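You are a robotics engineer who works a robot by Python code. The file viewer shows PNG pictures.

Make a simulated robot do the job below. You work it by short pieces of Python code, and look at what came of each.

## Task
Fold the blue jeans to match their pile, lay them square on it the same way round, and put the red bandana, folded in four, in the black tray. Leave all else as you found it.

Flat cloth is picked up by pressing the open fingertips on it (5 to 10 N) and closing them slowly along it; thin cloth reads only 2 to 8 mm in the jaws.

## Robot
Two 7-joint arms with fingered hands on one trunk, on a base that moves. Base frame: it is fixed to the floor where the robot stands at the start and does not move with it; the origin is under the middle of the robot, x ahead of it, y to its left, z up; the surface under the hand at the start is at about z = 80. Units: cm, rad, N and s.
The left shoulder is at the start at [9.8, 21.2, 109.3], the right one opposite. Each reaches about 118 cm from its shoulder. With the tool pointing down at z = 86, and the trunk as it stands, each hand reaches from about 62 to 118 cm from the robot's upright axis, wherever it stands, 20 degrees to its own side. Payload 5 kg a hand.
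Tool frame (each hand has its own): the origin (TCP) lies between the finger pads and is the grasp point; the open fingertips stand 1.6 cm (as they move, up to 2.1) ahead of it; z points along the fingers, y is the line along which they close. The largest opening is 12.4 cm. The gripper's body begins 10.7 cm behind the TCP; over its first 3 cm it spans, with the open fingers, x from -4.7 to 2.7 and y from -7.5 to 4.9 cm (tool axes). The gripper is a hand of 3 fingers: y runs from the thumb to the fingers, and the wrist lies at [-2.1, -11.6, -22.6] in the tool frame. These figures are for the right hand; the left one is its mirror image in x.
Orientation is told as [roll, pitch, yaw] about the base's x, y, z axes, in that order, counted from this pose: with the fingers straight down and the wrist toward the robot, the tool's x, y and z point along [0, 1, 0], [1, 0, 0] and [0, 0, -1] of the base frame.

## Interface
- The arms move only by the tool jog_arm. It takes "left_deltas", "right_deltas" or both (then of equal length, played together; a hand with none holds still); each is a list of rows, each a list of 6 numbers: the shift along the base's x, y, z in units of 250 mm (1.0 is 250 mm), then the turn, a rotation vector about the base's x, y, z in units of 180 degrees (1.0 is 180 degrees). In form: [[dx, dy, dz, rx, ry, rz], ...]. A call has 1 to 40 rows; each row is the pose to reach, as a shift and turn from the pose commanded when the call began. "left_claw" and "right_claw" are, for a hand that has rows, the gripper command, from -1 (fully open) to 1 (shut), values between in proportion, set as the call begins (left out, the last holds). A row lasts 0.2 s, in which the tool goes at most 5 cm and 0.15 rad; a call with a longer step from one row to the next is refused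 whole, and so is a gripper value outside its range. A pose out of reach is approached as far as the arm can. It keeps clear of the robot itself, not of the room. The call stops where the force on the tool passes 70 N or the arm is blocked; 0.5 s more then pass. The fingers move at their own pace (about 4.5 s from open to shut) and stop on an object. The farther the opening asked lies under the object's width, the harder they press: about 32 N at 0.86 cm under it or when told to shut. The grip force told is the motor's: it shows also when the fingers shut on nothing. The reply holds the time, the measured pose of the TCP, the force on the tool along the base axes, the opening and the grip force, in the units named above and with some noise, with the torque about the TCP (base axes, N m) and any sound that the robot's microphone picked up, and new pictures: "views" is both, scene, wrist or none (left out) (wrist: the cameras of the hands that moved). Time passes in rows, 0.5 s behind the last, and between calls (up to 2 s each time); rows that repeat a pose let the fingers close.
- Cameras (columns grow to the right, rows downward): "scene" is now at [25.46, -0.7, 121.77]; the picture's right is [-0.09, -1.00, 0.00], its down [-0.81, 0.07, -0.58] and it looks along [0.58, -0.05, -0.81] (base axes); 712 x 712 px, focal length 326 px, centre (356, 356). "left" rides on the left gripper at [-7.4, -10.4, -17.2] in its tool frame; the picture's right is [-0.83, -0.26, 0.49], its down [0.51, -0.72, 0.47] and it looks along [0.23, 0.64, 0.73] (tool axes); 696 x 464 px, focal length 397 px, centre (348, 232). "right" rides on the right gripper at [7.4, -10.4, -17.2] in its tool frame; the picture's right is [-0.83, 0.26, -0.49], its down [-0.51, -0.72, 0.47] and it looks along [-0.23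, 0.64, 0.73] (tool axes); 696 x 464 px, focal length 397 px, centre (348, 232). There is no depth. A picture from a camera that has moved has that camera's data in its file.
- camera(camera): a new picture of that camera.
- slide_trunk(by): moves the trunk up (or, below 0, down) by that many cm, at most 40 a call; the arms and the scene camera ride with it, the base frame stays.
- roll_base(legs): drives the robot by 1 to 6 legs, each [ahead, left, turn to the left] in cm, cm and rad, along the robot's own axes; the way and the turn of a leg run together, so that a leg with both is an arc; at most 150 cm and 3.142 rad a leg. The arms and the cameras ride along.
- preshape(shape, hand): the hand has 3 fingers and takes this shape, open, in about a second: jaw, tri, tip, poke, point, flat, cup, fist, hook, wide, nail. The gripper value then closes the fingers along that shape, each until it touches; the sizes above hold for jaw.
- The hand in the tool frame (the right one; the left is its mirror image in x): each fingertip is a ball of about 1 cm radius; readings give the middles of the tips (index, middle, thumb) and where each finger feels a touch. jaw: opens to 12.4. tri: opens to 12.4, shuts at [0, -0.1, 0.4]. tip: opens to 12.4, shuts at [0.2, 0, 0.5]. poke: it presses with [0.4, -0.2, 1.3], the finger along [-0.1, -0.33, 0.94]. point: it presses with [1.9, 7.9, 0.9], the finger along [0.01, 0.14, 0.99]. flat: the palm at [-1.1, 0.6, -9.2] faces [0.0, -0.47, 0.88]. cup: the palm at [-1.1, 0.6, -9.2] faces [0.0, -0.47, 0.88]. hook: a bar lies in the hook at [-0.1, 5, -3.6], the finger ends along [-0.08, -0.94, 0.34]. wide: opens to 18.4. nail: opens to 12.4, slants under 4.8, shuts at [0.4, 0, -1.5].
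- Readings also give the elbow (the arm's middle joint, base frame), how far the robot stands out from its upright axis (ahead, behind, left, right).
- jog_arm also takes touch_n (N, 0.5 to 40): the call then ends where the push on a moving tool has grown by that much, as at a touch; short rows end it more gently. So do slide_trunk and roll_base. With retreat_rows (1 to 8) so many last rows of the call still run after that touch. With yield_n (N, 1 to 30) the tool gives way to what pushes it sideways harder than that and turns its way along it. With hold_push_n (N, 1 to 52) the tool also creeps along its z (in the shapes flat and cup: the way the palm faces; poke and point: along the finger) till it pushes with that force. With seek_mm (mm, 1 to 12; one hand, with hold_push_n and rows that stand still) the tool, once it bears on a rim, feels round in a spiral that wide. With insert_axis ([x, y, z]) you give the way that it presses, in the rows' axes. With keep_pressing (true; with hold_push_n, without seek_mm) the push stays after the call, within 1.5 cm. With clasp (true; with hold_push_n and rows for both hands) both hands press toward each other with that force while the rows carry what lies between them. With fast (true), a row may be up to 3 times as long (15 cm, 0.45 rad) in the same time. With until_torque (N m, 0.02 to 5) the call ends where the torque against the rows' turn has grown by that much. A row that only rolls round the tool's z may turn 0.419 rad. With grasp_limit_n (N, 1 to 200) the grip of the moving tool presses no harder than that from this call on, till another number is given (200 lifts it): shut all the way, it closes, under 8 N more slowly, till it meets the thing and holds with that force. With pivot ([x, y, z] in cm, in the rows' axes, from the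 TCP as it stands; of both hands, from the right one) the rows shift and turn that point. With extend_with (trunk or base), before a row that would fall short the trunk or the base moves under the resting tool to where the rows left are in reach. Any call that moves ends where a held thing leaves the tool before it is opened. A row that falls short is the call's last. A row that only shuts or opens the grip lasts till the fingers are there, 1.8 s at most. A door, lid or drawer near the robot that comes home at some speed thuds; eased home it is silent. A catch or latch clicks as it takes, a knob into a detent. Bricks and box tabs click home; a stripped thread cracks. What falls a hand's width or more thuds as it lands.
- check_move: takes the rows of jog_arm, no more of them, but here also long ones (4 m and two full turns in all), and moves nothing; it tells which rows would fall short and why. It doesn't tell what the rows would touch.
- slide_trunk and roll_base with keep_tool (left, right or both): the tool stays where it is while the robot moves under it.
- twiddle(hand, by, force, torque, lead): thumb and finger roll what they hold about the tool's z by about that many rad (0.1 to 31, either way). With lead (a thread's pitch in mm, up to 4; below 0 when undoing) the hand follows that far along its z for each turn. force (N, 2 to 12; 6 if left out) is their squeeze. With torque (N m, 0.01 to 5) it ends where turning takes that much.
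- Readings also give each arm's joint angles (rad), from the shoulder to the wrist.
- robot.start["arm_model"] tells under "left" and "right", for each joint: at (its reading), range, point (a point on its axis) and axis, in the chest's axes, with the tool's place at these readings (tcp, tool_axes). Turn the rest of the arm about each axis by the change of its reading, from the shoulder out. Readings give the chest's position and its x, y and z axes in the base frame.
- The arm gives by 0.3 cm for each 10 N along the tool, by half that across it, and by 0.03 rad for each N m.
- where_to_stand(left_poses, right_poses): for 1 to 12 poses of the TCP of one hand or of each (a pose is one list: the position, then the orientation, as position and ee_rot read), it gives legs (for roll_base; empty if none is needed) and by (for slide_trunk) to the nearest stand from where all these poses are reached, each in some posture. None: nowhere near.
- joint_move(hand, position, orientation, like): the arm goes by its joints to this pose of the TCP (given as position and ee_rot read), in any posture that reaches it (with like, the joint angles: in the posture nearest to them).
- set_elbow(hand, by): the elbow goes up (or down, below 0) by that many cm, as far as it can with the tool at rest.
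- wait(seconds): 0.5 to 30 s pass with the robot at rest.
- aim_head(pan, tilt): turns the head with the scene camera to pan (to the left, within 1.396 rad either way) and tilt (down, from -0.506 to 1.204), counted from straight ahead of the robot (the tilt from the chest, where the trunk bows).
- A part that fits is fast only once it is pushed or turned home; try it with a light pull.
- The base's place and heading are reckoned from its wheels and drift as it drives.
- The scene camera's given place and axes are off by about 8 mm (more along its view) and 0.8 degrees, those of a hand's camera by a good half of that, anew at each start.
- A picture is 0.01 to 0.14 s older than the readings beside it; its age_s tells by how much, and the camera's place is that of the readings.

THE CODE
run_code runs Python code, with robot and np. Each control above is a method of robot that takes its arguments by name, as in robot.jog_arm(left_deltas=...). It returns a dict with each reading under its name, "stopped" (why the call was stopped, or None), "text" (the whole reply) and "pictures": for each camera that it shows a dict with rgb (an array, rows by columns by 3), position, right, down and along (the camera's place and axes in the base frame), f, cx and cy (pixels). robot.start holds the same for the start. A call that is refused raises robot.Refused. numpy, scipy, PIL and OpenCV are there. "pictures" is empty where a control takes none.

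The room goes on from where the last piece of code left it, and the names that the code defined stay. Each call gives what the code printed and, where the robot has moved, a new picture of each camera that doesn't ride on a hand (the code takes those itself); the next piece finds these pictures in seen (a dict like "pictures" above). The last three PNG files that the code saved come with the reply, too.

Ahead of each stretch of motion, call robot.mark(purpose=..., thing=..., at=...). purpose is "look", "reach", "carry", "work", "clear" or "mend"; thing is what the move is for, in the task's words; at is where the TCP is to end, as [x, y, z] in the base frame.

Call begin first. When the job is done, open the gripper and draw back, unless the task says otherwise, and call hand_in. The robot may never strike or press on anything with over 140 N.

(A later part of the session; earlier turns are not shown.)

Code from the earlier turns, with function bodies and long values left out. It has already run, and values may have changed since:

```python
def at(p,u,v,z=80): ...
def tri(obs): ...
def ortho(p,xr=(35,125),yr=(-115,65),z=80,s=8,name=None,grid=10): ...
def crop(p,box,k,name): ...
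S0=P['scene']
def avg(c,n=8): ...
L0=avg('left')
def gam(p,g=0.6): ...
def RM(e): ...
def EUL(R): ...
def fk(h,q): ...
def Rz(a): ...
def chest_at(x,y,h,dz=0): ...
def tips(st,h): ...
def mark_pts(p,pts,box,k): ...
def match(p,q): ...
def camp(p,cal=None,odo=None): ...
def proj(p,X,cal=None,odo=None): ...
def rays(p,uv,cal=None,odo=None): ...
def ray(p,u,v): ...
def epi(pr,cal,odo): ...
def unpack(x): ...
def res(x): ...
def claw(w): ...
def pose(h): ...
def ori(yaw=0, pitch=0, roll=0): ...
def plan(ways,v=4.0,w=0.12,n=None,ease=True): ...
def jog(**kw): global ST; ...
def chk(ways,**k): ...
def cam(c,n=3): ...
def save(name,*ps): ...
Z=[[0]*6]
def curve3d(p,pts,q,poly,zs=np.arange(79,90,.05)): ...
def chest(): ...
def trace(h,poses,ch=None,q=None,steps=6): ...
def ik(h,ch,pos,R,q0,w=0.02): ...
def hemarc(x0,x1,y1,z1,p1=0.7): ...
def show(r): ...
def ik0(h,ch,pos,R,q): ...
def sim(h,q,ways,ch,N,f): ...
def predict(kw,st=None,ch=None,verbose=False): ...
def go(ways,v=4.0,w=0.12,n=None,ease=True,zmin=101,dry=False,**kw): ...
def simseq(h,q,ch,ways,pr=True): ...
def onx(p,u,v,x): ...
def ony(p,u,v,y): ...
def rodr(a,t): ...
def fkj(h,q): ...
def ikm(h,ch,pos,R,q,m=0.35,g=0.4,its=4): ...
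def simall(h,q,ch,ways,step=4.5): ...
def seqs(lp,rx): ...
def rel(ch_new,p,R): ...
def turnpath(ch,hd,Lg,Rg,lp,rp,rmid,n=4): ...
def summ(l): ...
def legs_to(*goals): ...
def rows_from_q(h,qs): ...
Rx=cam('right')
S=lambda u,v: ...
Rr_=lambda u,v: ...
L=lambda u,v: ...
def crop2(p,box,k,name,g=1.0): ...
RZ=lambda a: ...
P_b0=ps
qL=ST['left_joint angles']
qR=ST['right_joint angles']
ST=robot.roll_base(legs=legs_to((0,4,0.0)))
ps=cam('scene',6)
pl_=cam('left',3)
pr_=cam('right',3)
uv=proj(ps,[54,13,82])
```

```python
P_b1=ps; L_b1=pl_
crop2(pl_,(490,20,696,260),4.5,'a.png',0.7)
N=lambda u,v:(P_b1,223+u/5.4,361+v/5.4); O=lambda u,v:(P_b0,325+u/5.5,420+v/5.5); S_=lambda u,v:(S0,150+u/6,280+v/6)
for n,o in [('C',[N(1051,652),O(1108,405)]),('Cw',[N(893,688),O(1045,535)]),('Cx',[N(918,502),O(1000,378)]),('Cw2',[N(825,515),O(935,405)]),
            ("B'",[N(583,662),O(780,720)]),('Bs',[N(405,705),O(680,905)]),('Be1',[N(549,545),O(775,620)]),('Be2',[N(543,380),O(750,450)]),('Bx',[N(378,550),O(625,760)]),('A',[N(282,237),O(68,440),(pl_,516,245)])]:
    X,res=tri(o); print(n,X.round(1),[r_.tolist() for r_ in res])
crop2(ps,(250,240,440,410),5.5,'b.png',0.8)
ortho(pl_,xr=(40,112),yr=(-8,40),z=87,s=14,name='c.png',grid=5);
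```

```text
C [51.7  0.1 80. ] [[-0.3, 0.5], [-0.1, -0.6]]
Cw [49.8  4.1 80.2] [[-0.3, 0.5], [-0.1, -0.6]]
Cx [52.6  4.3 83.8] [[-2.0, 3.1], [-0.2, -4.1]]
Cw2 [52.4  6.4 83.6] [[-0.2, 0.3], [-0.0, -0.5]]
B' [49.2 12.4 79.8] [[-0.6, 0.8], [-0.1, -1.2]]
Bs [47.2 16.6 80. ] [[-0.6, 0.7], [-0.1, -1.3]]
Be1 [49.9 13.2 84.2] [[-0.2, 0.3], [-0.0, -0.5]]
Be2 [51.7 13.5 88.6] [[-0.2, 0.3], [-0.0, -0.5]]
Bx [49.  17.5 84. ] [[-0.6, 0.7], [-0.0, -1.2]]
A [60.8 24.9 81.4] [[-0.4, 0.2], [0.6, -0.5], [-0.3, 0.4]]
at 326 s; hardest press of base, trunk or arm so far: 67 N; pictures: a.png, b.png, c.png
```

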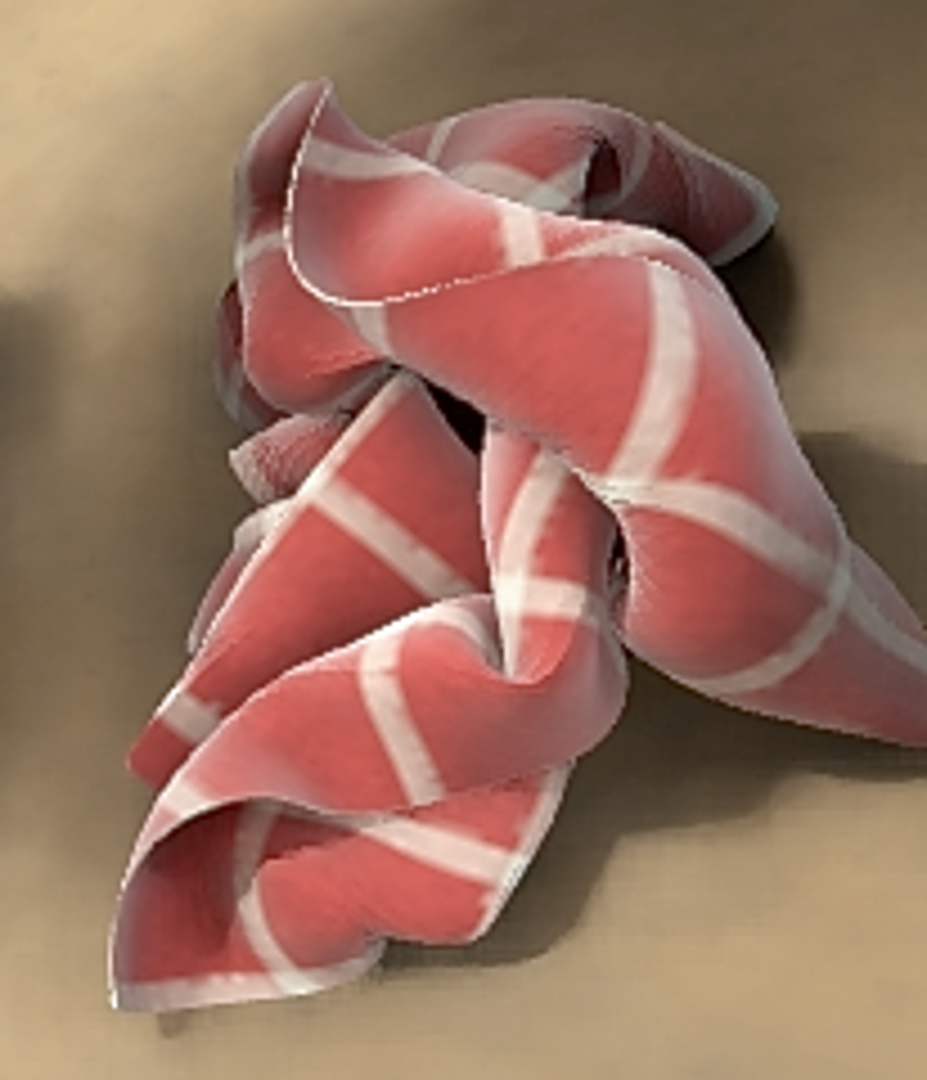

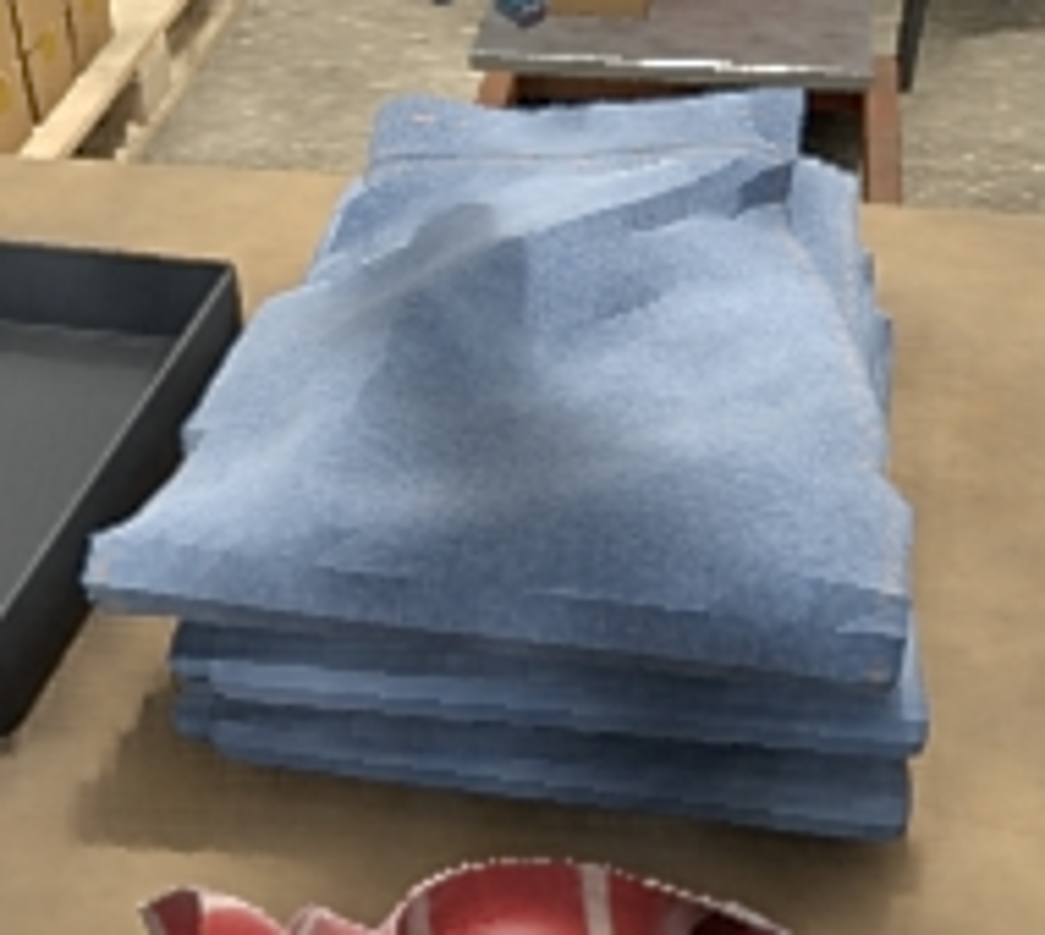

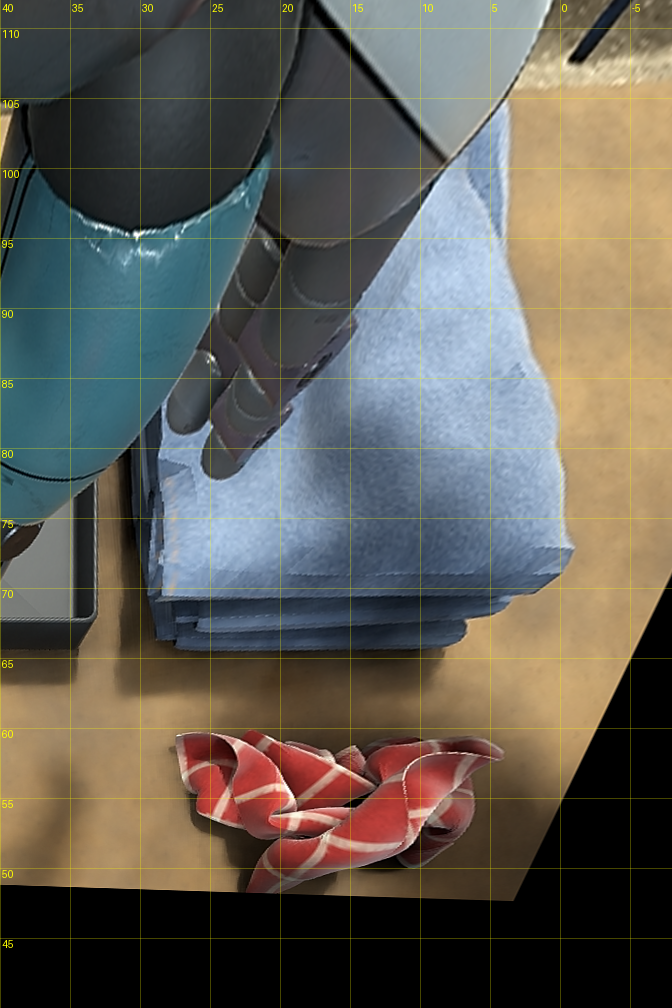

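```python
print('belly',tri([N(635,455),O(822,462),S_(555,455)])[0].round(1), tri([N(545,510),O(778,585)])[0].round(1), tri([N(970,487),O(1003,357)])[0].round(1))
for ro in (0.7,-0.7): print(ro,ori(0.44,0,ro)[:,2].round(2))
tW=np.array([-np.sin(.44),np.cos(.44),0]); nW=np.array([np.cos(.44),np.sin(.44),0])
RB=ori(0.44,-0.15,0.75); RC=ori(0.44,0,0.7)
gB=np.array([49.2,12.4,0])+2.1*tW+0.4*nW+[0,0,82.0]
gC=np.array([51.7,0.1,0])+2.1*tW+1.2*nW+[0,0,82.3]
print(gB,gC,RB[:,2])
ch=chest()
wl=[((52,18,101),ori(0,0,0.3)),(gB-9*RB[:,2],RB),(gB,RB),(gB+[0,3,5],ori(-0.3,0,0.3)),(gB+[0,7,7],ori(-1.5,0,0)),((46,26,105),ori(-2.7)),((38,24,105),ori(-2.9))]
wr=[((75,-8,100),ori(0.5,0,0.2)),((62,-22,95),ori(0.44,0,0.5)),(gC-7*RC[:,2],RC),(gC,RC),((48,-5,100),ori(0,0,0.4)),((38,-10,105),ori(0,0,0.4))]
for h,w in (('left',wl),('right',wr)):
    l=simall(h,ST[h+'_joint angles'],ch,w)
    for k in range(len(w)):
        m=[x for x in l if x[0]==k]; print(h,k,summ(m),'elbow',m[-1][4][3].round(),'wrist',m[-1][4][5].round())
```

```text
belly [51.3 11.4 86.7] [50.1 13.2 85.5] [53.5  3.1 83. ]
0.7 [-0.27  0.58 -0.76]
-0.7 [ 0.27 -0.58 -0.76]
[48.67 14.47 82.  ] [51.89  2.51 82.3 ] [-0.19  0.66 -0.72]
left 0 err 0.8 el 114 m 0.02 q [ 2.7  0.8 -1.6  2.5  1.4 -1.8  1.5] elbow [ 41.  58. 126.] wrist [ 41.  13. 123.]
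left 1 err 0.0 el 128 m 0.03 q [ 2.8 -0.  -2.1  2.2  1.7 -1.9  2.2] elbow [ 51.  22. 134.] wrist [ 43. -10. 105.]
left 2 err 0.0 el 132 m 0.18 q [ 2.7 -0.  -2.3  2.3  1.6 -1.8  2.3] elbow [ 52.  23. 132.] wrist [42. -4. 98.]
left 3 err 12.5 el 125 m 0.02 q [ 2.7  0.8 -2.1  2.5  0.9 -1.5  1.5] elbow [ 40.  59. 125.] wrist [ 45.  17. 111.]
left 4 err 2.8 el 115 m 0.02 q [ 2.6  1.3 -1.9  2.4  2.  -0.9 -0.5] elbow [ 26.  70. 115.] wrist [ 50.  33. 112.]
left 5 err 0.0 el 115 m 0.16 q [ 2.6  1.1 -1.7  2.1  2.6 -1.7 -1.5] elbow [ 33.  66. 120.] wrist [ 57.  29. 128.]
left 6 err 0.0 el 120 m 0.21 q [ 2.6  1.  -1.6  2.3  2.6 -1.7 -1.5] elbow [ 33.  65. 121.] wrist [ 50.  25. 128.]
right 0 err 0.0 el 113 m 0.59 q [ 2.3  1.  -1.5  1.9  1.5 -1.1  0.6] elbow [ 41. -54. 113.] wrist [ 68. -19. 122.]
right 1 err 0.0 el 109 m 0.38 q [ 2.2  1.5 -1.4  2.1  1.9 -0.9  0.3] elbow [ 21. -64. 109.] wrist [ 57. -38. 114.]
right 2 err 0.0 el 106 m 0.11 q [ 2.   1.2 -1.5  2.4  1.4 -0.6  1. ] elbow [ 31. -61. 106.] wrist [ 50. -21. 104.]
right 3 err 0.0 el 103 m 0.09 q [ 1.9  1.1 -1.6  2.4  1.1 -0.6  1.3] elbow [ 34. -59. 103.] wrist [ 48. -17.  98.]
right 4 err 12.6 el 105 m 0.02 q [ 2.3  1.2 -1.3  2.5  1.3 -1.3  1.7] elbow [ 31. -60. 113.] wrist [ 44. -19. 123.]
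right 5 err 19.9 el 112 m 0.02 q [ 2.5  1.5 -1.1  2.5  1.8 -1.3  1.5] elbow [ 16. -65. 112.] wrist [ 35. -31. 133.]
at 326 s; hardest press of base, trunk or arm so far: 67 N; pictures: none, as the robot has not moved
```

```python
for bx in (0.47,-8):
    ch=chest_at(bx,3.6,0.025); print('base',bx)
    pk=0.45 if bx>-1 else 0.1
    wl=[((54,16,99),ori(0,pk,0.3)),(gB-9*RB[:,2],RB),(gB,RB),(gB+[1,1,3],ori(0.2,pk,0.5)),(gB+[2,3,5],ori(-0.5,pk,0.2)),(gB+[1,7,7],ori(-1.5,0,0)),((52,24,100),ori(-2.5)),((58,22,120),ori(-2.9))]
    wr=[((75,-8,100),ori(0.5,0,0.2)),((62,-22,95),ori(0.44,0,0.5)),(gC-7*RC[:,2],RC),(gC,RC),((54,-5,100),ori(0,pk,0.5)),((58,-12,120),ori(0,0.2,0.4))]
    for h,w in (('left',wl),('right',wr)):
        l=simall(h,ST[h+'_joint angles'],ch,w)
        for k in range(len(w)):
            m=[x for x in l if x[0]==k]; print(h,k,summ(m),'elbow',m[-1][4][3].round(),'wrist',m[-1][4][5].round())
```

```text
base 0.47
left 0 err 0.0 el 115 m 0.27 q [ 2.7  0.7 -1.7  2.2  1.7 -1.7  1.3] elbow [ 44.  55. 126.] wrist [ 53.  11. 124.]
left 1 err 0.0 el 127 m 0.15 q [ 2.8 -0.  -2.1  2.2  1.7 -1.9  2.2] elbow [ 50.  22. 134.] wrist [ 43. -10. 105.]
left 2 err 0.0 el 132 m 0.18 q [ 2.7 -0.  -2.3  2.3  1.6 -1.8  2.3] elbow [ 52.  23. 132.] wrist [42. -4. 98.]
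left 3 err 0.0 el 127 m 0.19 q [ 2.6  0.5 -2.   2.3  1.6 -1.6  1.6] elbow [ 49.  47. 127.] wrist [ 50.   6. 109.]
left 4 err 0.0 el 123 m 0.12 q [ 2.6  0.8 -1.9  2.4  1.5 -1.4  0.9] elbow [ 42.  58. 123.] wrist [ 49.  16. 112.]
left 5 err 0.0 el 114 m 0.08 q [ 2.5  1.3 -1.8  2.4  2.  -0.9 -0.6] elbow [ 26.  70. 114.] wrist [ 51.  33. 112.]
left 6 err 0.0 el 114 m 0.21 q [ 2.5  1.  -1.7  2.   2.4 -1.6 -1.5] elbow [ 36.  64. 118.] wrist [ 63.  29. 123.]
left 7 err 2.1 el 120 m 0.02 q [ 2.7  0.7 -1.6  1.6  2.7 -2.  -1.7] elbow [ 42.  55. 128.] wrist [ 70.  23. 143.]
right 0 err 0.0 el 113 m 0.59 q [ 2.3  1.  -1.5  1.9  1.5 -1.1  0.6] elbow [ 42. -54. 113.] wrist [ 68. -19. 122.]
right 1 err 0.0 el 109 m 0.38 q [ 2.2  1.5 -1.4  2.1  1.9 -0.9  0.4] elbow [ 21. -64. 109.] wrist [ 57. -38. 114.]
right 2 err 0.0 el 106 m 0.11 q [ 2.   1.2 -1.5  2.4  1.4 -0.6  1. ] elbow [ 31. -61. 106.] wrist [ 50. -21. 104.]
right 3 err 0.0 el 103 m 0.09 q [ 1.9  1.1 -1.6  2.4  1.  -0.6  1.3] elbow [ 34. -59. 103.] wrist [ 48. -17.  98.]
right 4 err 0.0 el 105 m 0.07 q [ 2.4  1.1 -1.4  2.3  1.7 -1.3  1.5] elbow [ 36. -58. 114.] wrist [ 52. -18. 122.]
right 5 err 0.0 el 115 m 0.21 q [ 2.6  1.1 -1.3  2.1  1.8 -1.5  1.3] elbow [ 34. -58. 120.] wrist [ 51. -23. 142.]
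base -8
left 0 err 0.0 el 114 m 0.25 q [ 2.6  0.7 -1.7  2.2  1.3 -1.7  1.3] elbow [ 36.  55. 125.] wrist [ 45.  11. 122.]
left 1 err 0.0 el 126 m 0.14 q [ 2.7  0.  -2.2  2.   1.6 -1.9  2. ] elbow [ 43.  24. 133.] wrist [ 43. -10. 105.]
left 2 err 0.0 el 131 m 0.20 q [ 2.7  0.1 -2.3  2.1  1.5 -1.8  2.1] elbow [ 44.  26. 131.] wrist [42. -4. 98.]
left 3 err 0.0 el 129 m 0.25 q [ 2.7  0.4 -2.1  2.3  1.3 -1.6  1.8] elbow [ 41.  43. 129.] wrist [ 42.   5. 107.]
left 4 err 0.0 el 122 m 0.12 q [ 2.6  0.9 -2.   2.4  1.1 -1.1  1. ] elbow [ 30.  61. 122.] wrist [ 41.  20. 111.]
left 5 err 0.0 el 116 m 0.13 q [ 2.5  1.1 -1.9  2.1  2.1 -0.9 -0.7] elbow [ 23.  67. 116.] wrist [ 51.  33. 112.]
left 6 err 0.0 el 116 m 0.36 q [ 2.5  0.9 -1.7  1.8  2.4 -1.6 -1.6] elbow [ 32.  61. 120.] wrist [ 63.  29. 123.]
left 7 err 4.5 el 121 m 0.02 q [ 2.8  0.6 -1.7  1.4  2.6 -2.  -1.9] elbow [ 36.  49. 131.] wrist [ 70.  23. 143.]
right 0 err 0.0 el 113 m 0.62 q [ 2.3  0.8 -1.4  1.7  1.6 -1.1  0.4] elbow [ 37. -50. 113.] wrist [ 68. -19. 122.]
right 1 err 0.0 el 109 m 0.59 q [ 2.1  1.3 -1.4  1.9  1.9 -0.9  0.3] elbow [ 20. -62. 109.] wrist [ 57. -38. 114.]
right 2 err 0.0 el 105 m 0.32 q [ 2.   1.1 -1.5  2.2  1.5 -0.6  0.8] elbow [ 27. -59. 105.] wrist [ 50. -21. 104.]
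right 3 err 0.0 el 103 m 0.29 q [ 1.9  1.1 -1.6  2.2  1.3 -0.6  1. ] elbow [ 29. -57. 103.] wrist [ 48. -17.  98.]
right 4 err 0.0 el 105 m 0.18 q [ 2.3  1.1 -1.4  2.3  1.3 -1.2  1.5] elbow [ 28. -58. 112.] wrist [ 44. -18. 120.]
right 5 err 0.0 el 114 m 0.25 q [ 2.6  1.  -1.3  1.9  1.8 -1.5  1.2] elbow [ 30. -55. 120.] wrist [ 51. -23. 142.]
at 326 s; hardest press of base, trunk or arm so far: 67 N; pictures: none, as the robot has not moved
```

```python
robot.mark(purpose="reach",thing="red bandana (right corner)",at=[54.5,-2,89])
RC=ori(0.44,0,0.65)
gC=np.array([51.7,0.1,0])+2.8*tW+1.8*nW+[0,0,82.2]
pre=gC-8*RC[:,2]; print(gC,pre)
r=go(dict(right=[((76,0,101),ori(0.6,0.1,0.15)),((60,-6,95),ori(0.5,0,0.5)),(pre,RC)],
          left=[((63.5,37,100),ori(-0.9)),((62,35,100),ori(-0.8)),((61,34,100),ori(-0.7))]),right_claw=claw(4.4),left_claw=claw(5),zmin=100)
ps=cam('scene',4); pl_=cam('left',3); pr_=cam('right',4)
save('b.png',pl_,pr_); crop2(pr_,(180,150,480,464),3.3,'a.png',0.7)
```

```text
[52.14  3.4  82.2 ] [54.2  -0.98 88.57]
pred {'left': {'elmin': 113.4, 'elend': 113.6, 'wrist': 122.4, 'err': 0.0, 'margin': 0.33, 'q': [2.58, 1.37, -1.66, 2.18, 1.73, -1.12, 0.11]}, 'right': {'elmin': 106.0, 'elend': 106.0, 'wrist': 105.2, 'err': 0.0, 'margin': 0.1, 'q': [2.03, 1.21, -1.49, 2.41, 1.34, -0.69, 1.07]}}
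t 330.4 stopped: None
  left [60.99, 33.96, 100.02] [0.0, 0.0, -0.7] F [-0.2, -0.3, -0.2] open 5.05 grip 0.0 elbow [20.81, 71.61, 113.51] q [2.56, 1.375, -1.648, 2.18, 1.724, -1.115, 0.11]
  right [54.13, -1.01, 88.6] [0.649, 0.0, 0.44] F [0.2, 0.1, -0.7] open 4.38 grip 0.2 elbow [31.89, -60.19, 105.99] q [2.021, 1.204, -1.487, 2.412, 1.335, -0.689, 1.073]
at 330 s; hardest press of base, trunk or arm so far: 67 N; pictures: scene, b.png, a.png
```

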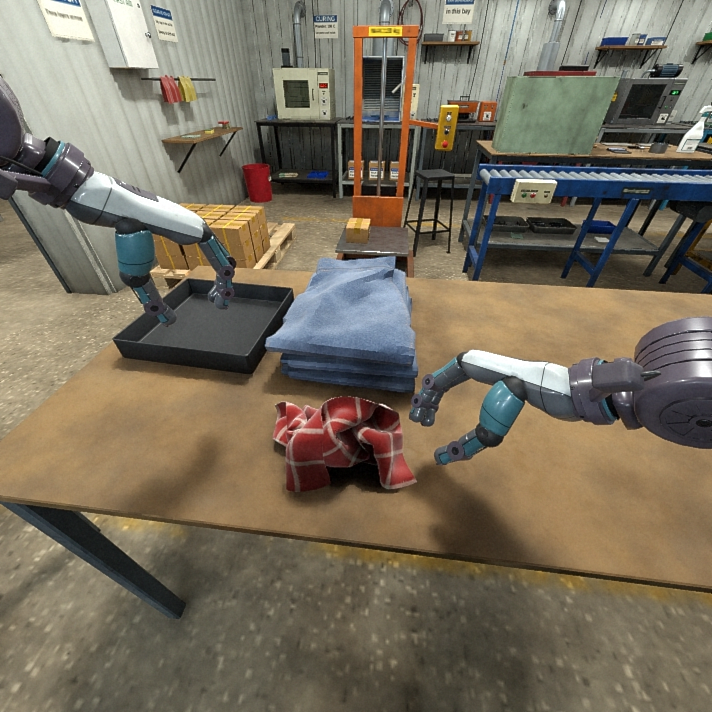

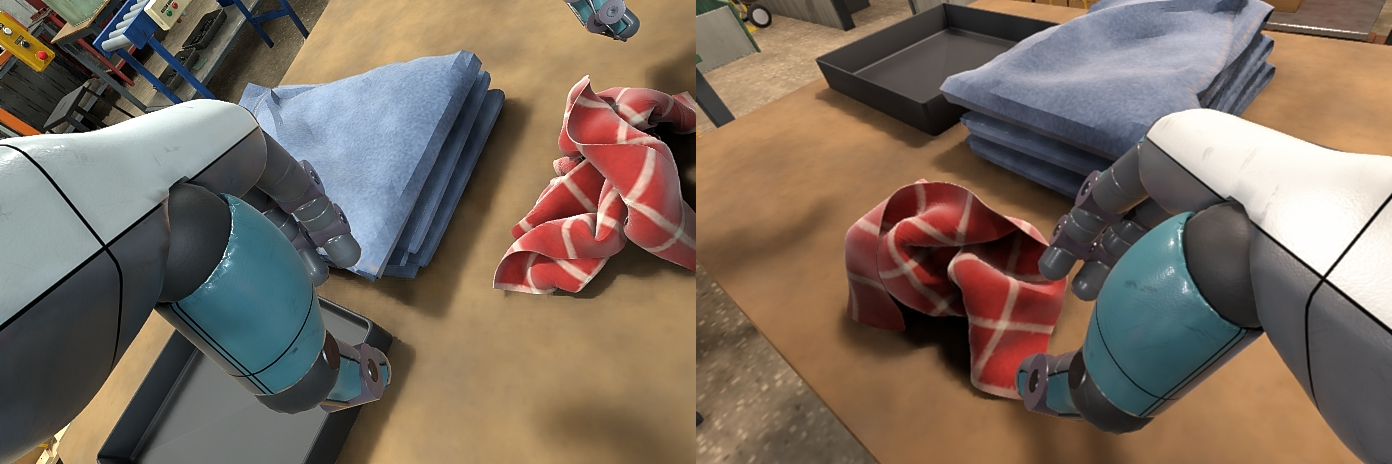

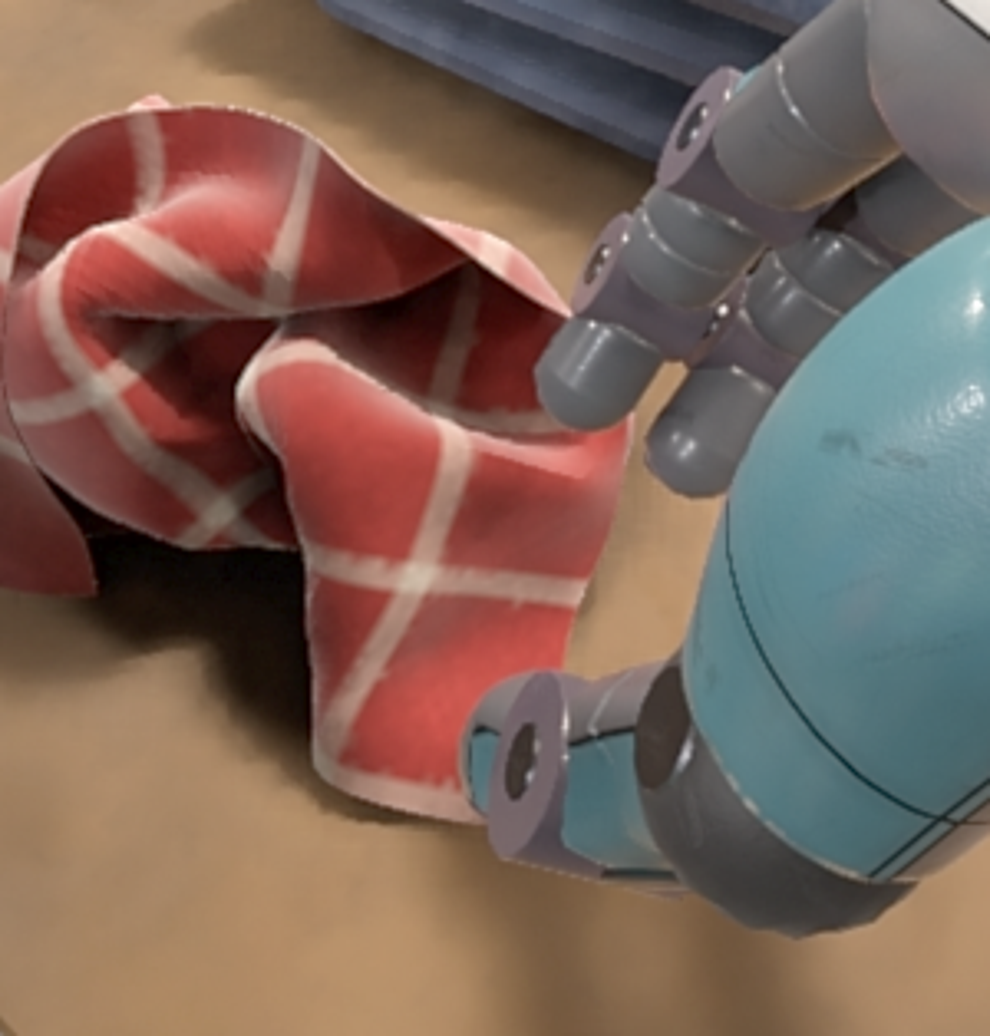

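```python
Q=lambda u,v:(pr_,180+u/3.3,150+v/3.3)
C0=np.array([51.7,0.1,80.0])
for n,o in [('Cw',[N(893,688),Q(330,775)]),('Cx',[N(918,502),Q(418,578)]),('Ce',[N(970,487),Q(583,592)]),('Cl',[N(825,515),Q(305,560)]),('ridge',[N(908,392),Q(455,440)]),("B'",[N(583,662),Q(96,595)]),('belly',[N(635,455),Q(95,392)]),('belly2',[N(708,540),Q(225,512)])]:
    X,res=tri(o); d=X-C0; print(n,X.round(1),'n %.1f t %.1f'%(d@nW,d@tW),[r_.tolist() for r_ in res])
print(at(P_b1,*N(1051,652)[1:],79.9))
```

```text
Cw [50.   4.1 80.1] n 0.1 t 4.4 [[-0.1, -0.2], [-0.0, 0.5]]
Cx [53.5  4.  83.4] n 3.3 t 2.8 [[-0.1, -0.3], [-0.1, 0.6]]
Ce [56.5  2.5 80. ] n 5.4 t 0.2 [[-0.1, -0.4], [-0.0, 0.8]]
Cl [52.4  6.3 83.5] n 3.3 t 5.3 [[0.2, 0.7], [0.1, -1.5]]
ridge [55.7  4.6 85.1] n 5.5 t 2.4 [[-0.1, -0.6], [-0.2, 1.2]]
B' [49.5 12.4 79.6] n 3.2 t 12.0 [[-0.1, -0.2], [-0.0, 0.3]]
belly [51.7 11.2 86.2] n 4.7 t 10.1 [[-0.0, -0.2], [-0.1, 0.4]]
belly2 [52.3  9.5 82.1] n 4.5 t 8.3 [[-0.3, -1.1], [-0.3, 2.2]]
[51.79  0.04 79.9 ]
at 330 s; hardest press of base, trunk or arm so far: 67 N; pictures: none, as the robot has not moved
```

```python
dC=np.array([0.35,0.937,0]); gC=np.array([51.75,0.05,0])+3.1*dC; RC=ori(-0.34)
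ch=chest_at(0,-22,0.025)
for h,w in (('right',[pose('right'),(gC+[0,-1,89],RC),(gC+[0,0,81.3],RC),((56,-5,105),ori(-0.1,0.3,0.3)),((60,-20,122),ori(0,0.2,0.4))]),('left',[pose('left'),((60,10,100),ori(0,0,-0.6))])):
    l=simall(h,ST[h+'_joint angles'],ch,w)
    for k in range(len(w)):
        m=[x for x in l if x[0]==k]; print(h,k,summ(m),'elbow',m[-1][4][3].round(),'wrist',m[-1][4][5].round())
robot.mark(purpose="reach",thing="red bandana (right corner)",at=[52.8,3,88])
ST=robot.roll_base(legs=legs_to((0,-22,0.025)),keep_tool='both'); show(ST); print(ST['robot x, y, heading'])
ps=cam('scene',4); pl_=cam('left',3); pr_=cam('right',4)
save('b.png',pl_,pr_)
```

```text
right 0 err 0.0 el 101 m 0.10 q [ 2.   0.6 -1.5  2.2  0.9 -1.   1.6] elbow [ 53. -64. 101.] wrist [ 50. -20. 105.]
right 1 err 0.0 el 103 m 0.17 q [ 2.4 -0.  -1.7  2.   1.3 -1.8  2.3] elbow [ 57. -37. 120.] wrist [ 41.   4. 112.]
right 2 err 0.0 el 119 m 0.26 q [ 2.4 -0.1 -1.8  2.   1.2 -1.7  2.4] elbow [ 56. -34. 119.] wrist [ 41.   5. 104.]
right 3 err 0.0 el 121 m 0.35 q [ 2.5  0.4 -1.5  2.1  1.5 -1.5  2. ] elbow [ 54. -57. 124.] wrist [ 50. -13. 128.]
right 4 err 0.0 el 125 m 0.34 q [ 2.6  0.7 -1.3  2.   1.7 -1.5  1.6] elbow [ 45. -71. 126.] wrist [ 53. -31. 144.]
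left 0 err 0.0 el 110 m 0.38 q [ 2.6  1.6 -1.6  1.8  1.9 -1.3 -0.5] elbow [ 11.  47. 110.] wrist [ 54.  43. 123.]
left 1 err 0.0 el 110 m 0.29 q [ 2.5  1.6 -1.7  2.2  1.7 -0.9  0.8] elbow [ 11.  47. 110.] wrist [ 48.  24. 117.]
t 336.0 stopped: None
  left [61.04, 34.06, 100.03] [0.0, 0.0, -0.702] F [-0.3, -0.1, -0.1] open 5.05 grip 0.0 elbow [11.29, 47.71, 110.11] q [2.484, 1.581, -1.569, 1.784, 1.941, -1.285, -0.51]
  right [54.19, -0.91, 88.56] [0.646, 0.0, 0.44] F [0.3, -0.3, -0.6] open 4.38 grip 0.0 elbow [52.5, -63.7, 101.2] q [2.0, 0.552, -1.468, 2.248, 0.89, -0.963, 1.635]
[-0.24, -21.53, 0.025]
at 336 s; hardest press of base, trunk or arm so far: 67 N; pictures: scene, b.png
```

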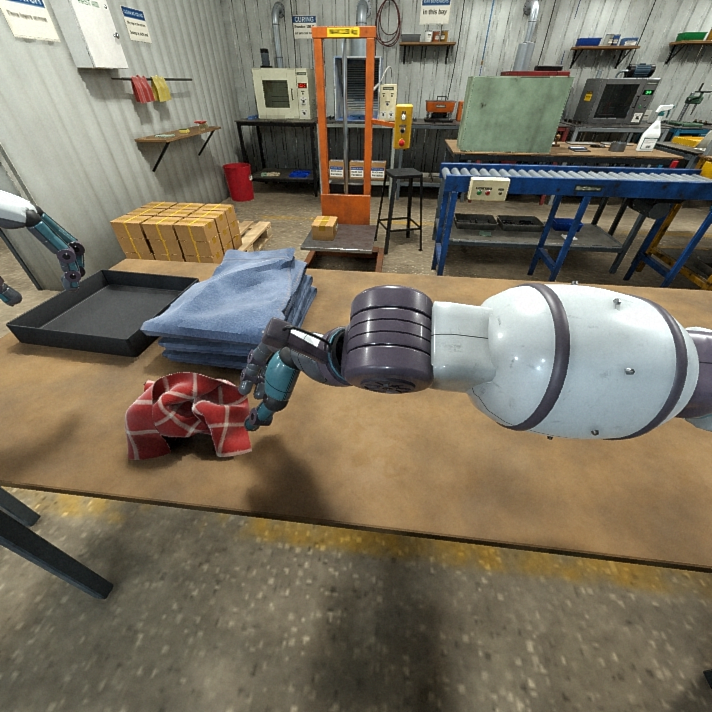

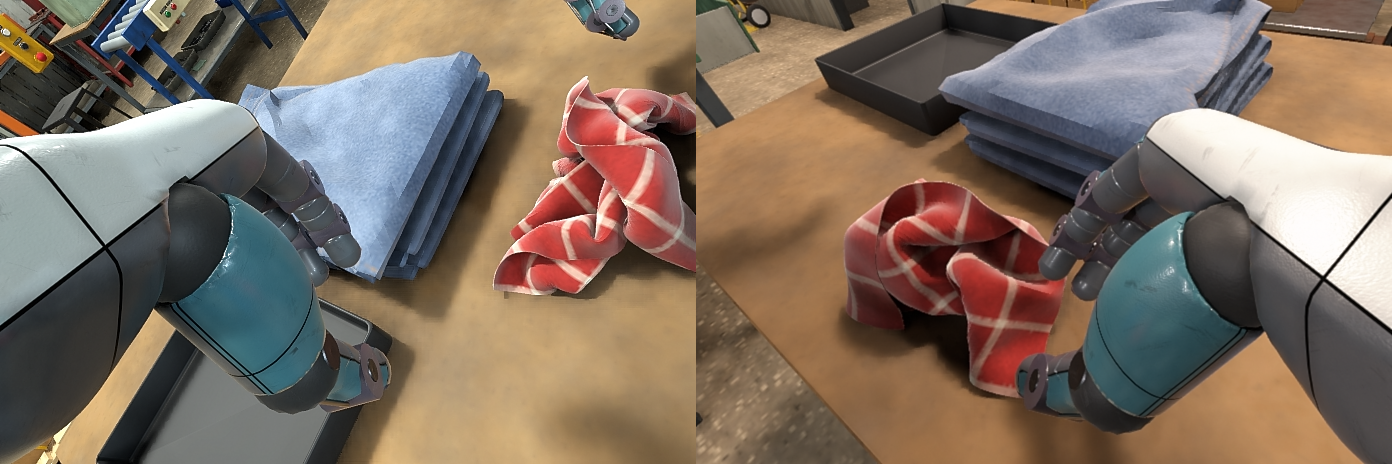

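```python
Cn=at(ps,252.3,452,79.9); print(Cn, at(pr_,281,382,80.1))
gC=np.array([51.9,0.15,0])+3.1*dC
robot.mark(purpose="reach",thing="red bandana (right corner)",at=[gC[0],gC[1],81.3])
r=go(dict(right=[(gC+[0,-1.2,87.5],ori(-0.2,0,0.12)),(gC+[0,0,84.0],RC)]),right_claw=claw(4.2),zmin=100,v=3)
p1=cam('right',3)
r=go(dict(right=[(gC+[0,0,80.5],RC)]),v=0.6,ease=False,touch_n=4)
ps=cam('scene',4); pr_=cam('right',4)
save('b.png',p1,pr_); crop2(ps,(110,330,310,490),5,'a.png',0.7)
```

```text
[51.67  0.11 79.9 ] [50.23  4.31 80.1 ]
pred {'right': {'elmin': 101.5, 'elend': 118.8, 'wrist': 105.7, 'err': 0.0, 'margin': 0.2, 'q': [2.42, -0.07, -1.78, 1.97, 1.24, -1.75, 2.38]}}
t 338.9 stopped: None
  left [61.03, 34.08, 100.04] [0.0, 0.0, -0.702] F [-0.4, -0.1, -0.2] open 5.05 grip 0.2 elbow [11.29, 47.71, 110.11] q [2.484, 1.581, -1.571, 1.784, 1.941, -1.285, -0.51]
  right [52.96, 3.1, 83.95] [0.0, -0.005, -0.339] F [0.2, 0.0, -0.1] open 4.32 grip 0.0 elbow [57.61, -35.9, 111.59] q [2.253, -0.044, -1.672, 1.972, 1.119, -1.916, 2.316]
pred {'right': {'elmin': 114.9, 'elend': 118.9, 'wrist': 103.0, 'err': 0.0, 'margin': 0.18, 'q': [2.42, -0.09, -1.87, 1.96, 1.23, -1.68, 2.43]}}
t 340.9 stopped: stopped in row 6 (right hand): the force on the tool changed by as much as was asked; the commanded pose now lies on the row's line, as far along as the tool got
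  left [61.05, 34.09, 100.01] [0.0, 0.0, -0.702] F [-0.2, -0.7, -0.2] open 5.05 grip 0.0 elbow [11.29, 47.71, 110.11] q [2.482, 1.581, -1.571, 1.784, 1.941, -1.283, -0.51]
  right [52.99, 3.02, 81.35] [-0.003, 0.002, -0.337] F [0.4, -0.2, 0.7] open 4.32 grip 0.1 elbow [57.69, -35.91, 109.8] q [2.217, -0.044, -1.702, 1.967, 1.082, -1.901, 2.32]
  > right_touch: [[1.4, 3.19, 1.6], -, -]
  > stopped in row 6 (right hand): the force on the tool changed by as much as was asked; the commanded pose now lies on the row's line, as far along as the tool got
at 341 s; hardest press of base, trunk or arm so far: 67 N; pictures: scene, b.png, a.png
```

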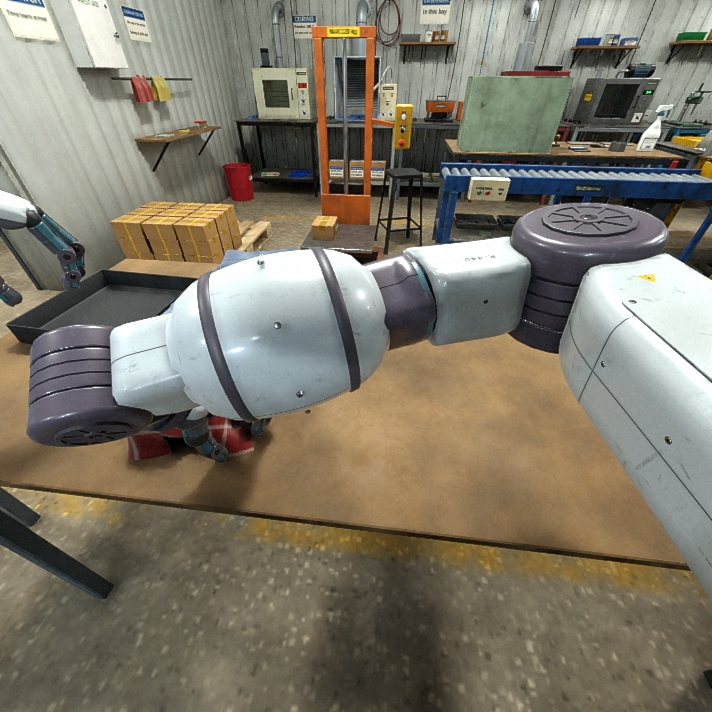

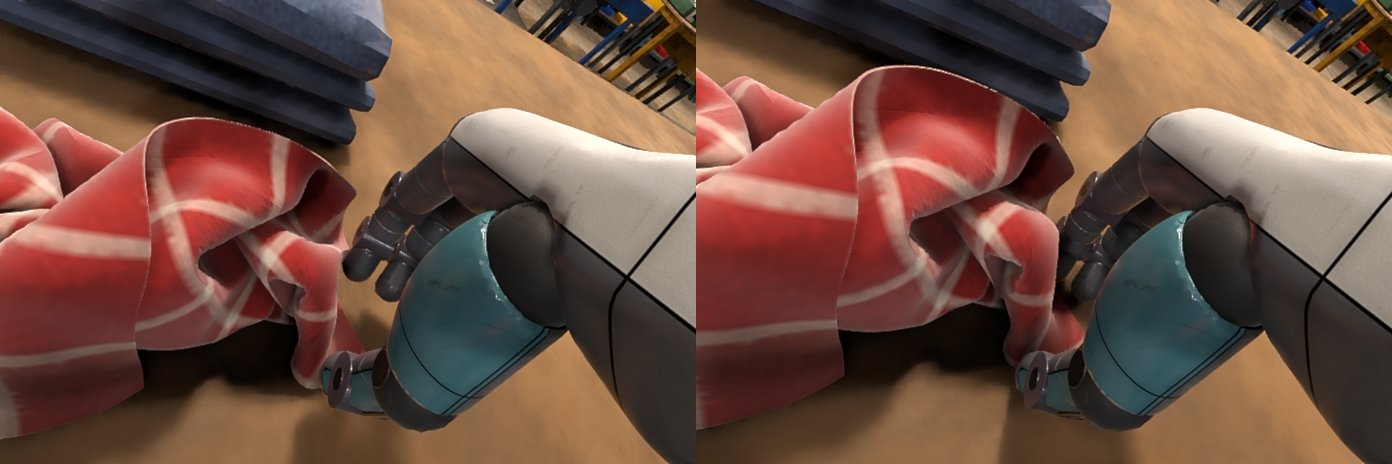

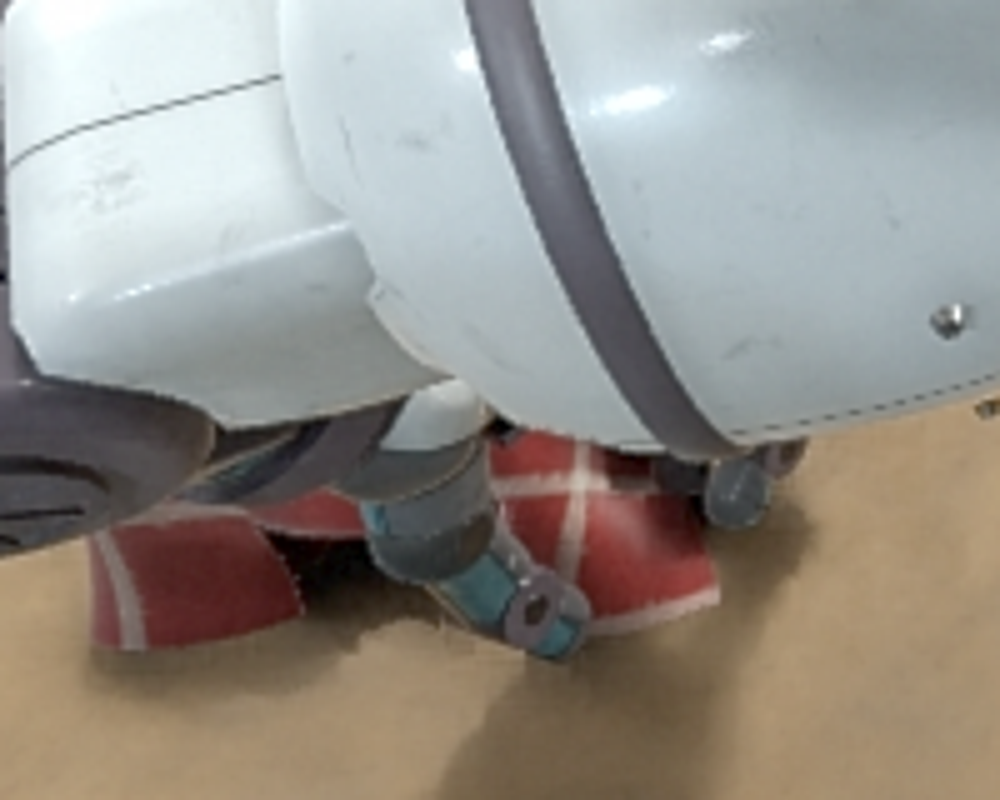

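```python
r=jog(right_deltas=Z*4,hold_push_n=5)
r=jog(right_deltas=Z*12,right_claw=1,hold_push_n=5,grasp_limit_n=18)
ps=cam('scene',3); pr_=cam('right',3)
save('b.png',pr_); crop2(ps,(110,330,310,490),5,'a.png',0.7)
```

```text
t 341.9 stopped: None
  left [61.02, 34.06, 100.05] [0.0, 0.0, -0.702] F [-0.1, -0.6, -0.4] open 5.05 grip 0.2 elbow [11.29, 47.71, 110.11] q [2.482, 1.581, -1.571, 1.784, 1.941, -1.283, -0.51]
  right [53.0, 3.02, 81.39] [0.0, -0.003, -0.337] F [0.5, -0.6, 5.4] open 4.12 grip 0.1 elbow [57.69, -35.91, 109.8] q [2.218, -0.044, -1.703, 1.967, 1.077, -1.902, 2.323]
  > right_touch: [[1.39, 3.27, 1.71], -, -]
t 346.5 stopped: None
  left [61.03, 34.07, 100.05] [0.0, 0.0, -0.702] F [0.1, -0.4, -0.1] open 5.05 grip 0.0 elbow [11.29, 47.71, 110.11] q [2.482, 1.581, -1.571, 1.784, 1.941, -1.283, -0.51]
  right [53.02, 3.04, 81.39] [-0.002, 0.004, -0.337] F [0.0, -0.8, 5.4] open 0.0 grip 17.9 elbow [57.71, -35.98, 109.69] q [2.215, -0.044, -1.7, 1.965, 1.08, -1.901, 2.318]
at 347 s; hardest press of base, trunk or arm so far: 67 N; pictures: scene, b.png, a.png
```

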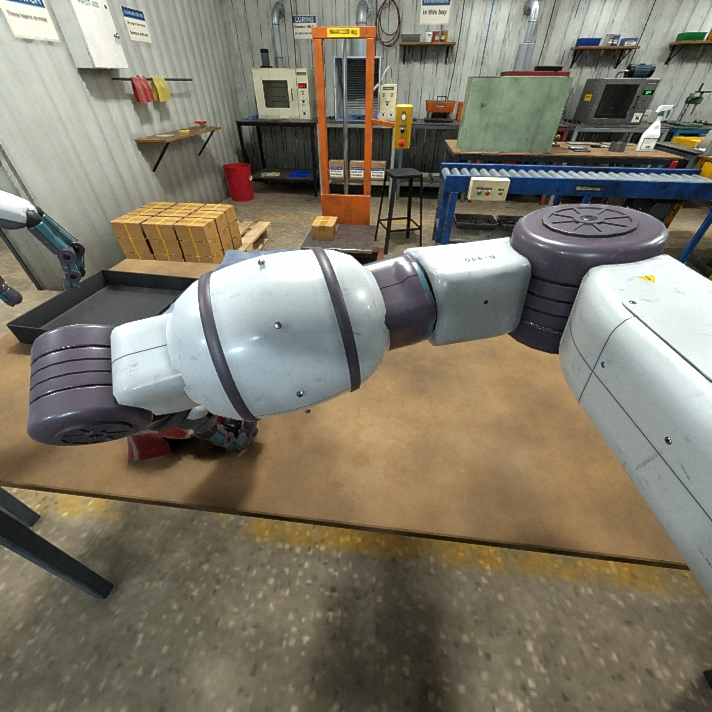

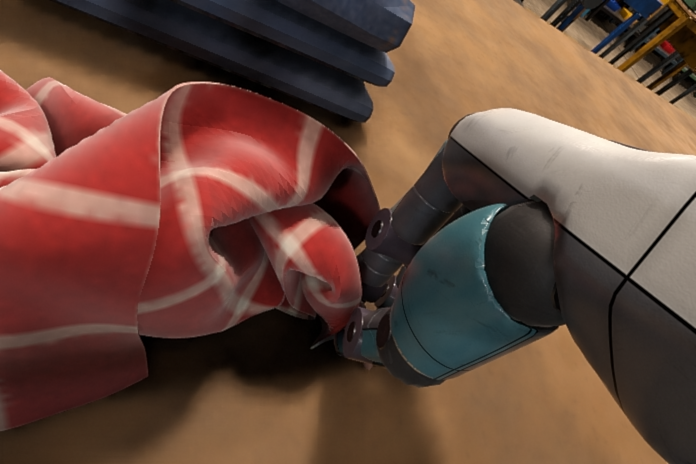

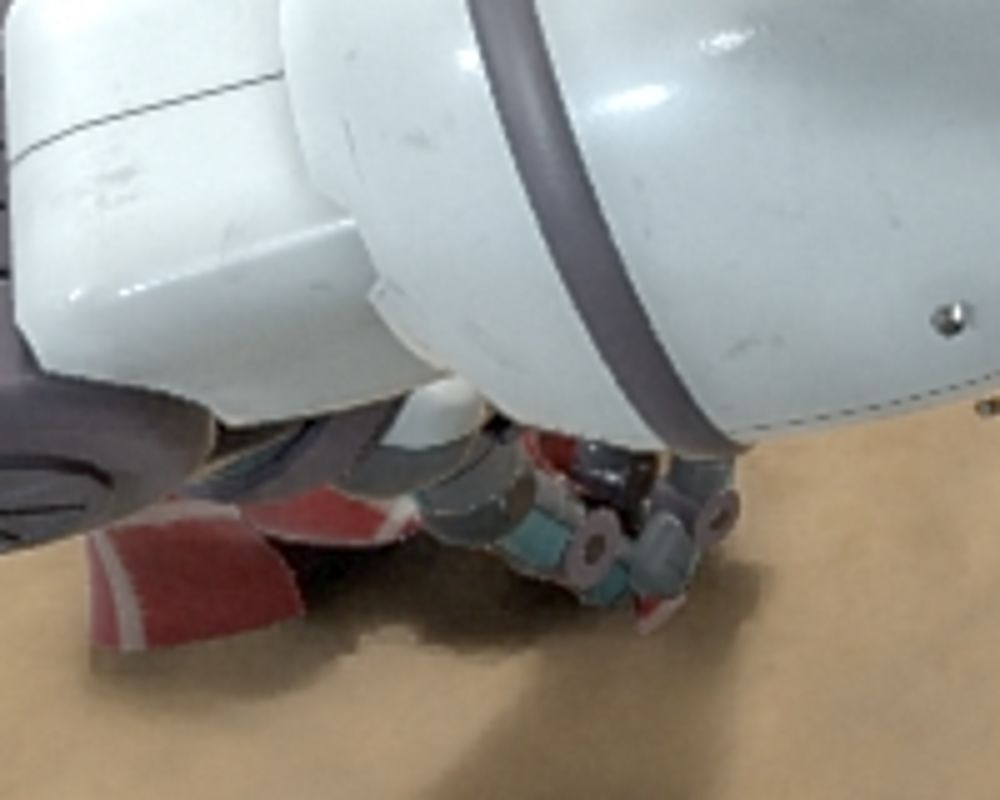

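```python
robot.mark(purpose="work",thing="red bandana (lift to unfold)",at=[58,-14,108])
r=go(dict(right=[((53.2,2.3,86),ori(-0.3,0.05,0.1)),((55,-4,97),ori(-0.1,0.15,0.4)),((58,-14,108),ori(0,0.1,0.6))],
          left=[((61,33,100),ori(-0.7)),((60,29,100.5),ori(-0.55,0,-0.15)),((59,24,101),ori(-0.4,0,-0.3))]),v=3)
ps=cam('scene',2); pl_=cam('left',2); pr_=cam('right',2)
save('b.png',pl_,pr_)
```

```text
pred {'left': {'elmin': 109.9, 'elend': 109.9, 'wrist': 121.9, 'err': 0.0, 'margin': 0.48, 'q': [2.48, 1.6, -1.57, 1.95, 1.96, -1.2, 0.03]}, 'right': {'elmin': 113.3, 'elend': 118.6, 'wrist': 104.9, 'err': 0.0, 'margin': 0.19, 'q': [2.43, 0.76, -1.37, 2.3, 1.32, -1.25, 1.9]}}
t 350.0 stopped: None
  left [58.93, 24.05, 100.97] [-0.3, 0.003, -0.402] F [-0.5, -0.3, -0.3] open 5.05 grip 0.1 elbow [10.5, 47.7, 110.22] q [2.459, 1.597, -1.56, 1.953, 1.962, -1.192, 0.031]
  right [58.03, -14.03, 107.85] [0.601, 0.1, -0.005] F [0.4, -0.2, -1.0] open 0.0 grip 17.7 elbow [47.79, -71.51, 115.8] q [2.332, 0.74, -1.274, 2.309, 1.29, -1.319, 1.892]
at 352 s; hardest press of base, trunk or arm so far: 67 N; pictures: scene, b.png
```

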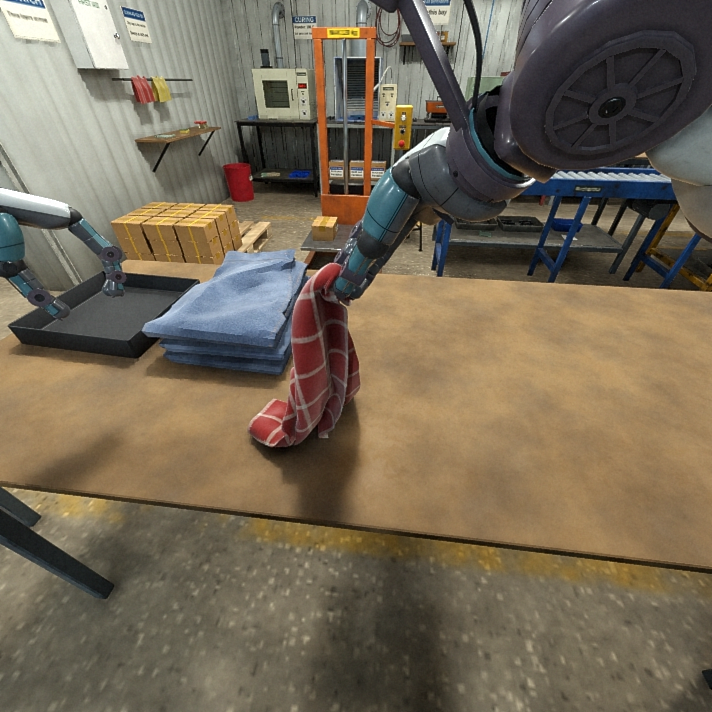

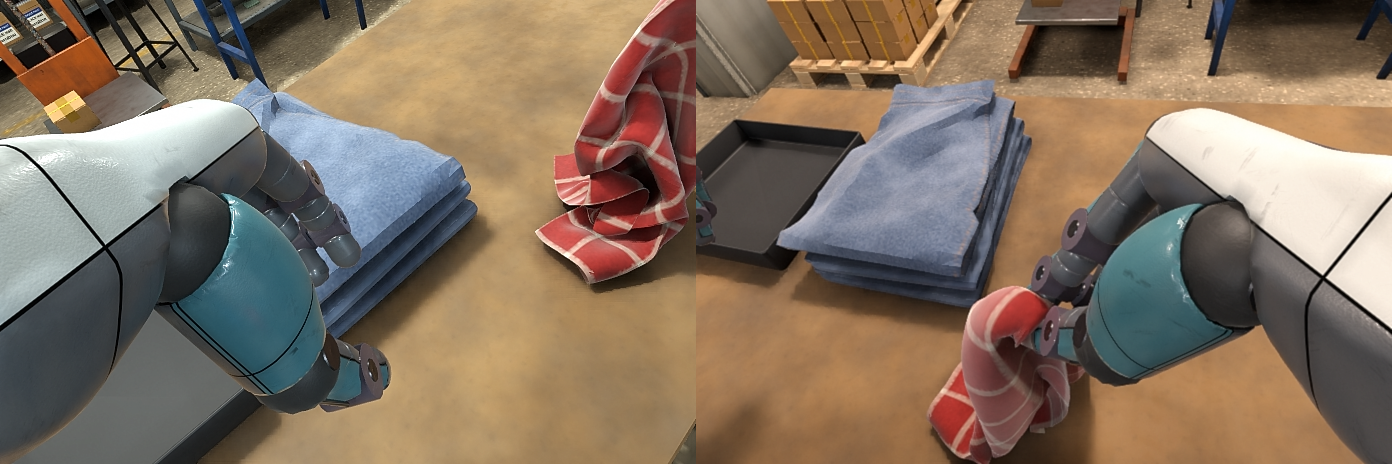

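```python
robot.mark(purpose="work",thing="red bandana (lift to unfold)",at=[61,-22,124])
r=go(dict(right=[((61,-22,124),ori(0,0.0,0.8))],left=[((56,12,102),ori(-0.45,0,-0.45))]),v=3)
ps=cam('scene',1); pl_=cam('left',1); pr_=cam('right',1)
ps=cam('scene',3); pl_=cam('left',3); pr_=cam('right',3)
save('b.png',pl_,pr_); crop2(ps,(270,100,490,460),3,'a.png',0.7)
```

```text
pred {'left': {'elmin': 110.3, 'elend': 110.8, 'wrist': 121.4, 'err': 0.0, 'margin': 0.39, 'q': [2.46, 1.55, -1.56, 2.12, 2.04, -1.1, 0.23]}, 'right': {'elmin': 115.9, 'elend': 117.8, 'wrist': 126.9, 'err': 0.0, 'margin': 0.21, 'q': [2.4, 0.92, -1.08, 2.19, 1.51, -1.21, 1.69]}}
t 354.7 stopped: None
  left [56.04, 11.93, 102.0] [-0.445, 0.0, -0.447] F [-0.1, -0.9, -0.3] open 5.05 grip 0.1 elbow [12.72, 47.61, 110.49] q [2.426, 1.55, -1.52, 2.124, 2.03, -1.1, 0.237]
  right [60.95, -21.99, 123.94] [0.798, 0.003, 0.001] F [0.9, 0.1, -0.8] open 0.0 grip 18.0 elbow [41.21, -78.1, 117.82] q [2.414, 0.92, -1.08, 2.183, 1.518, -1.216, 1.689]
at 362 s; hardest press of base, trunk or arm so far: 67 N; pictures: scene, b.png, a.png
```

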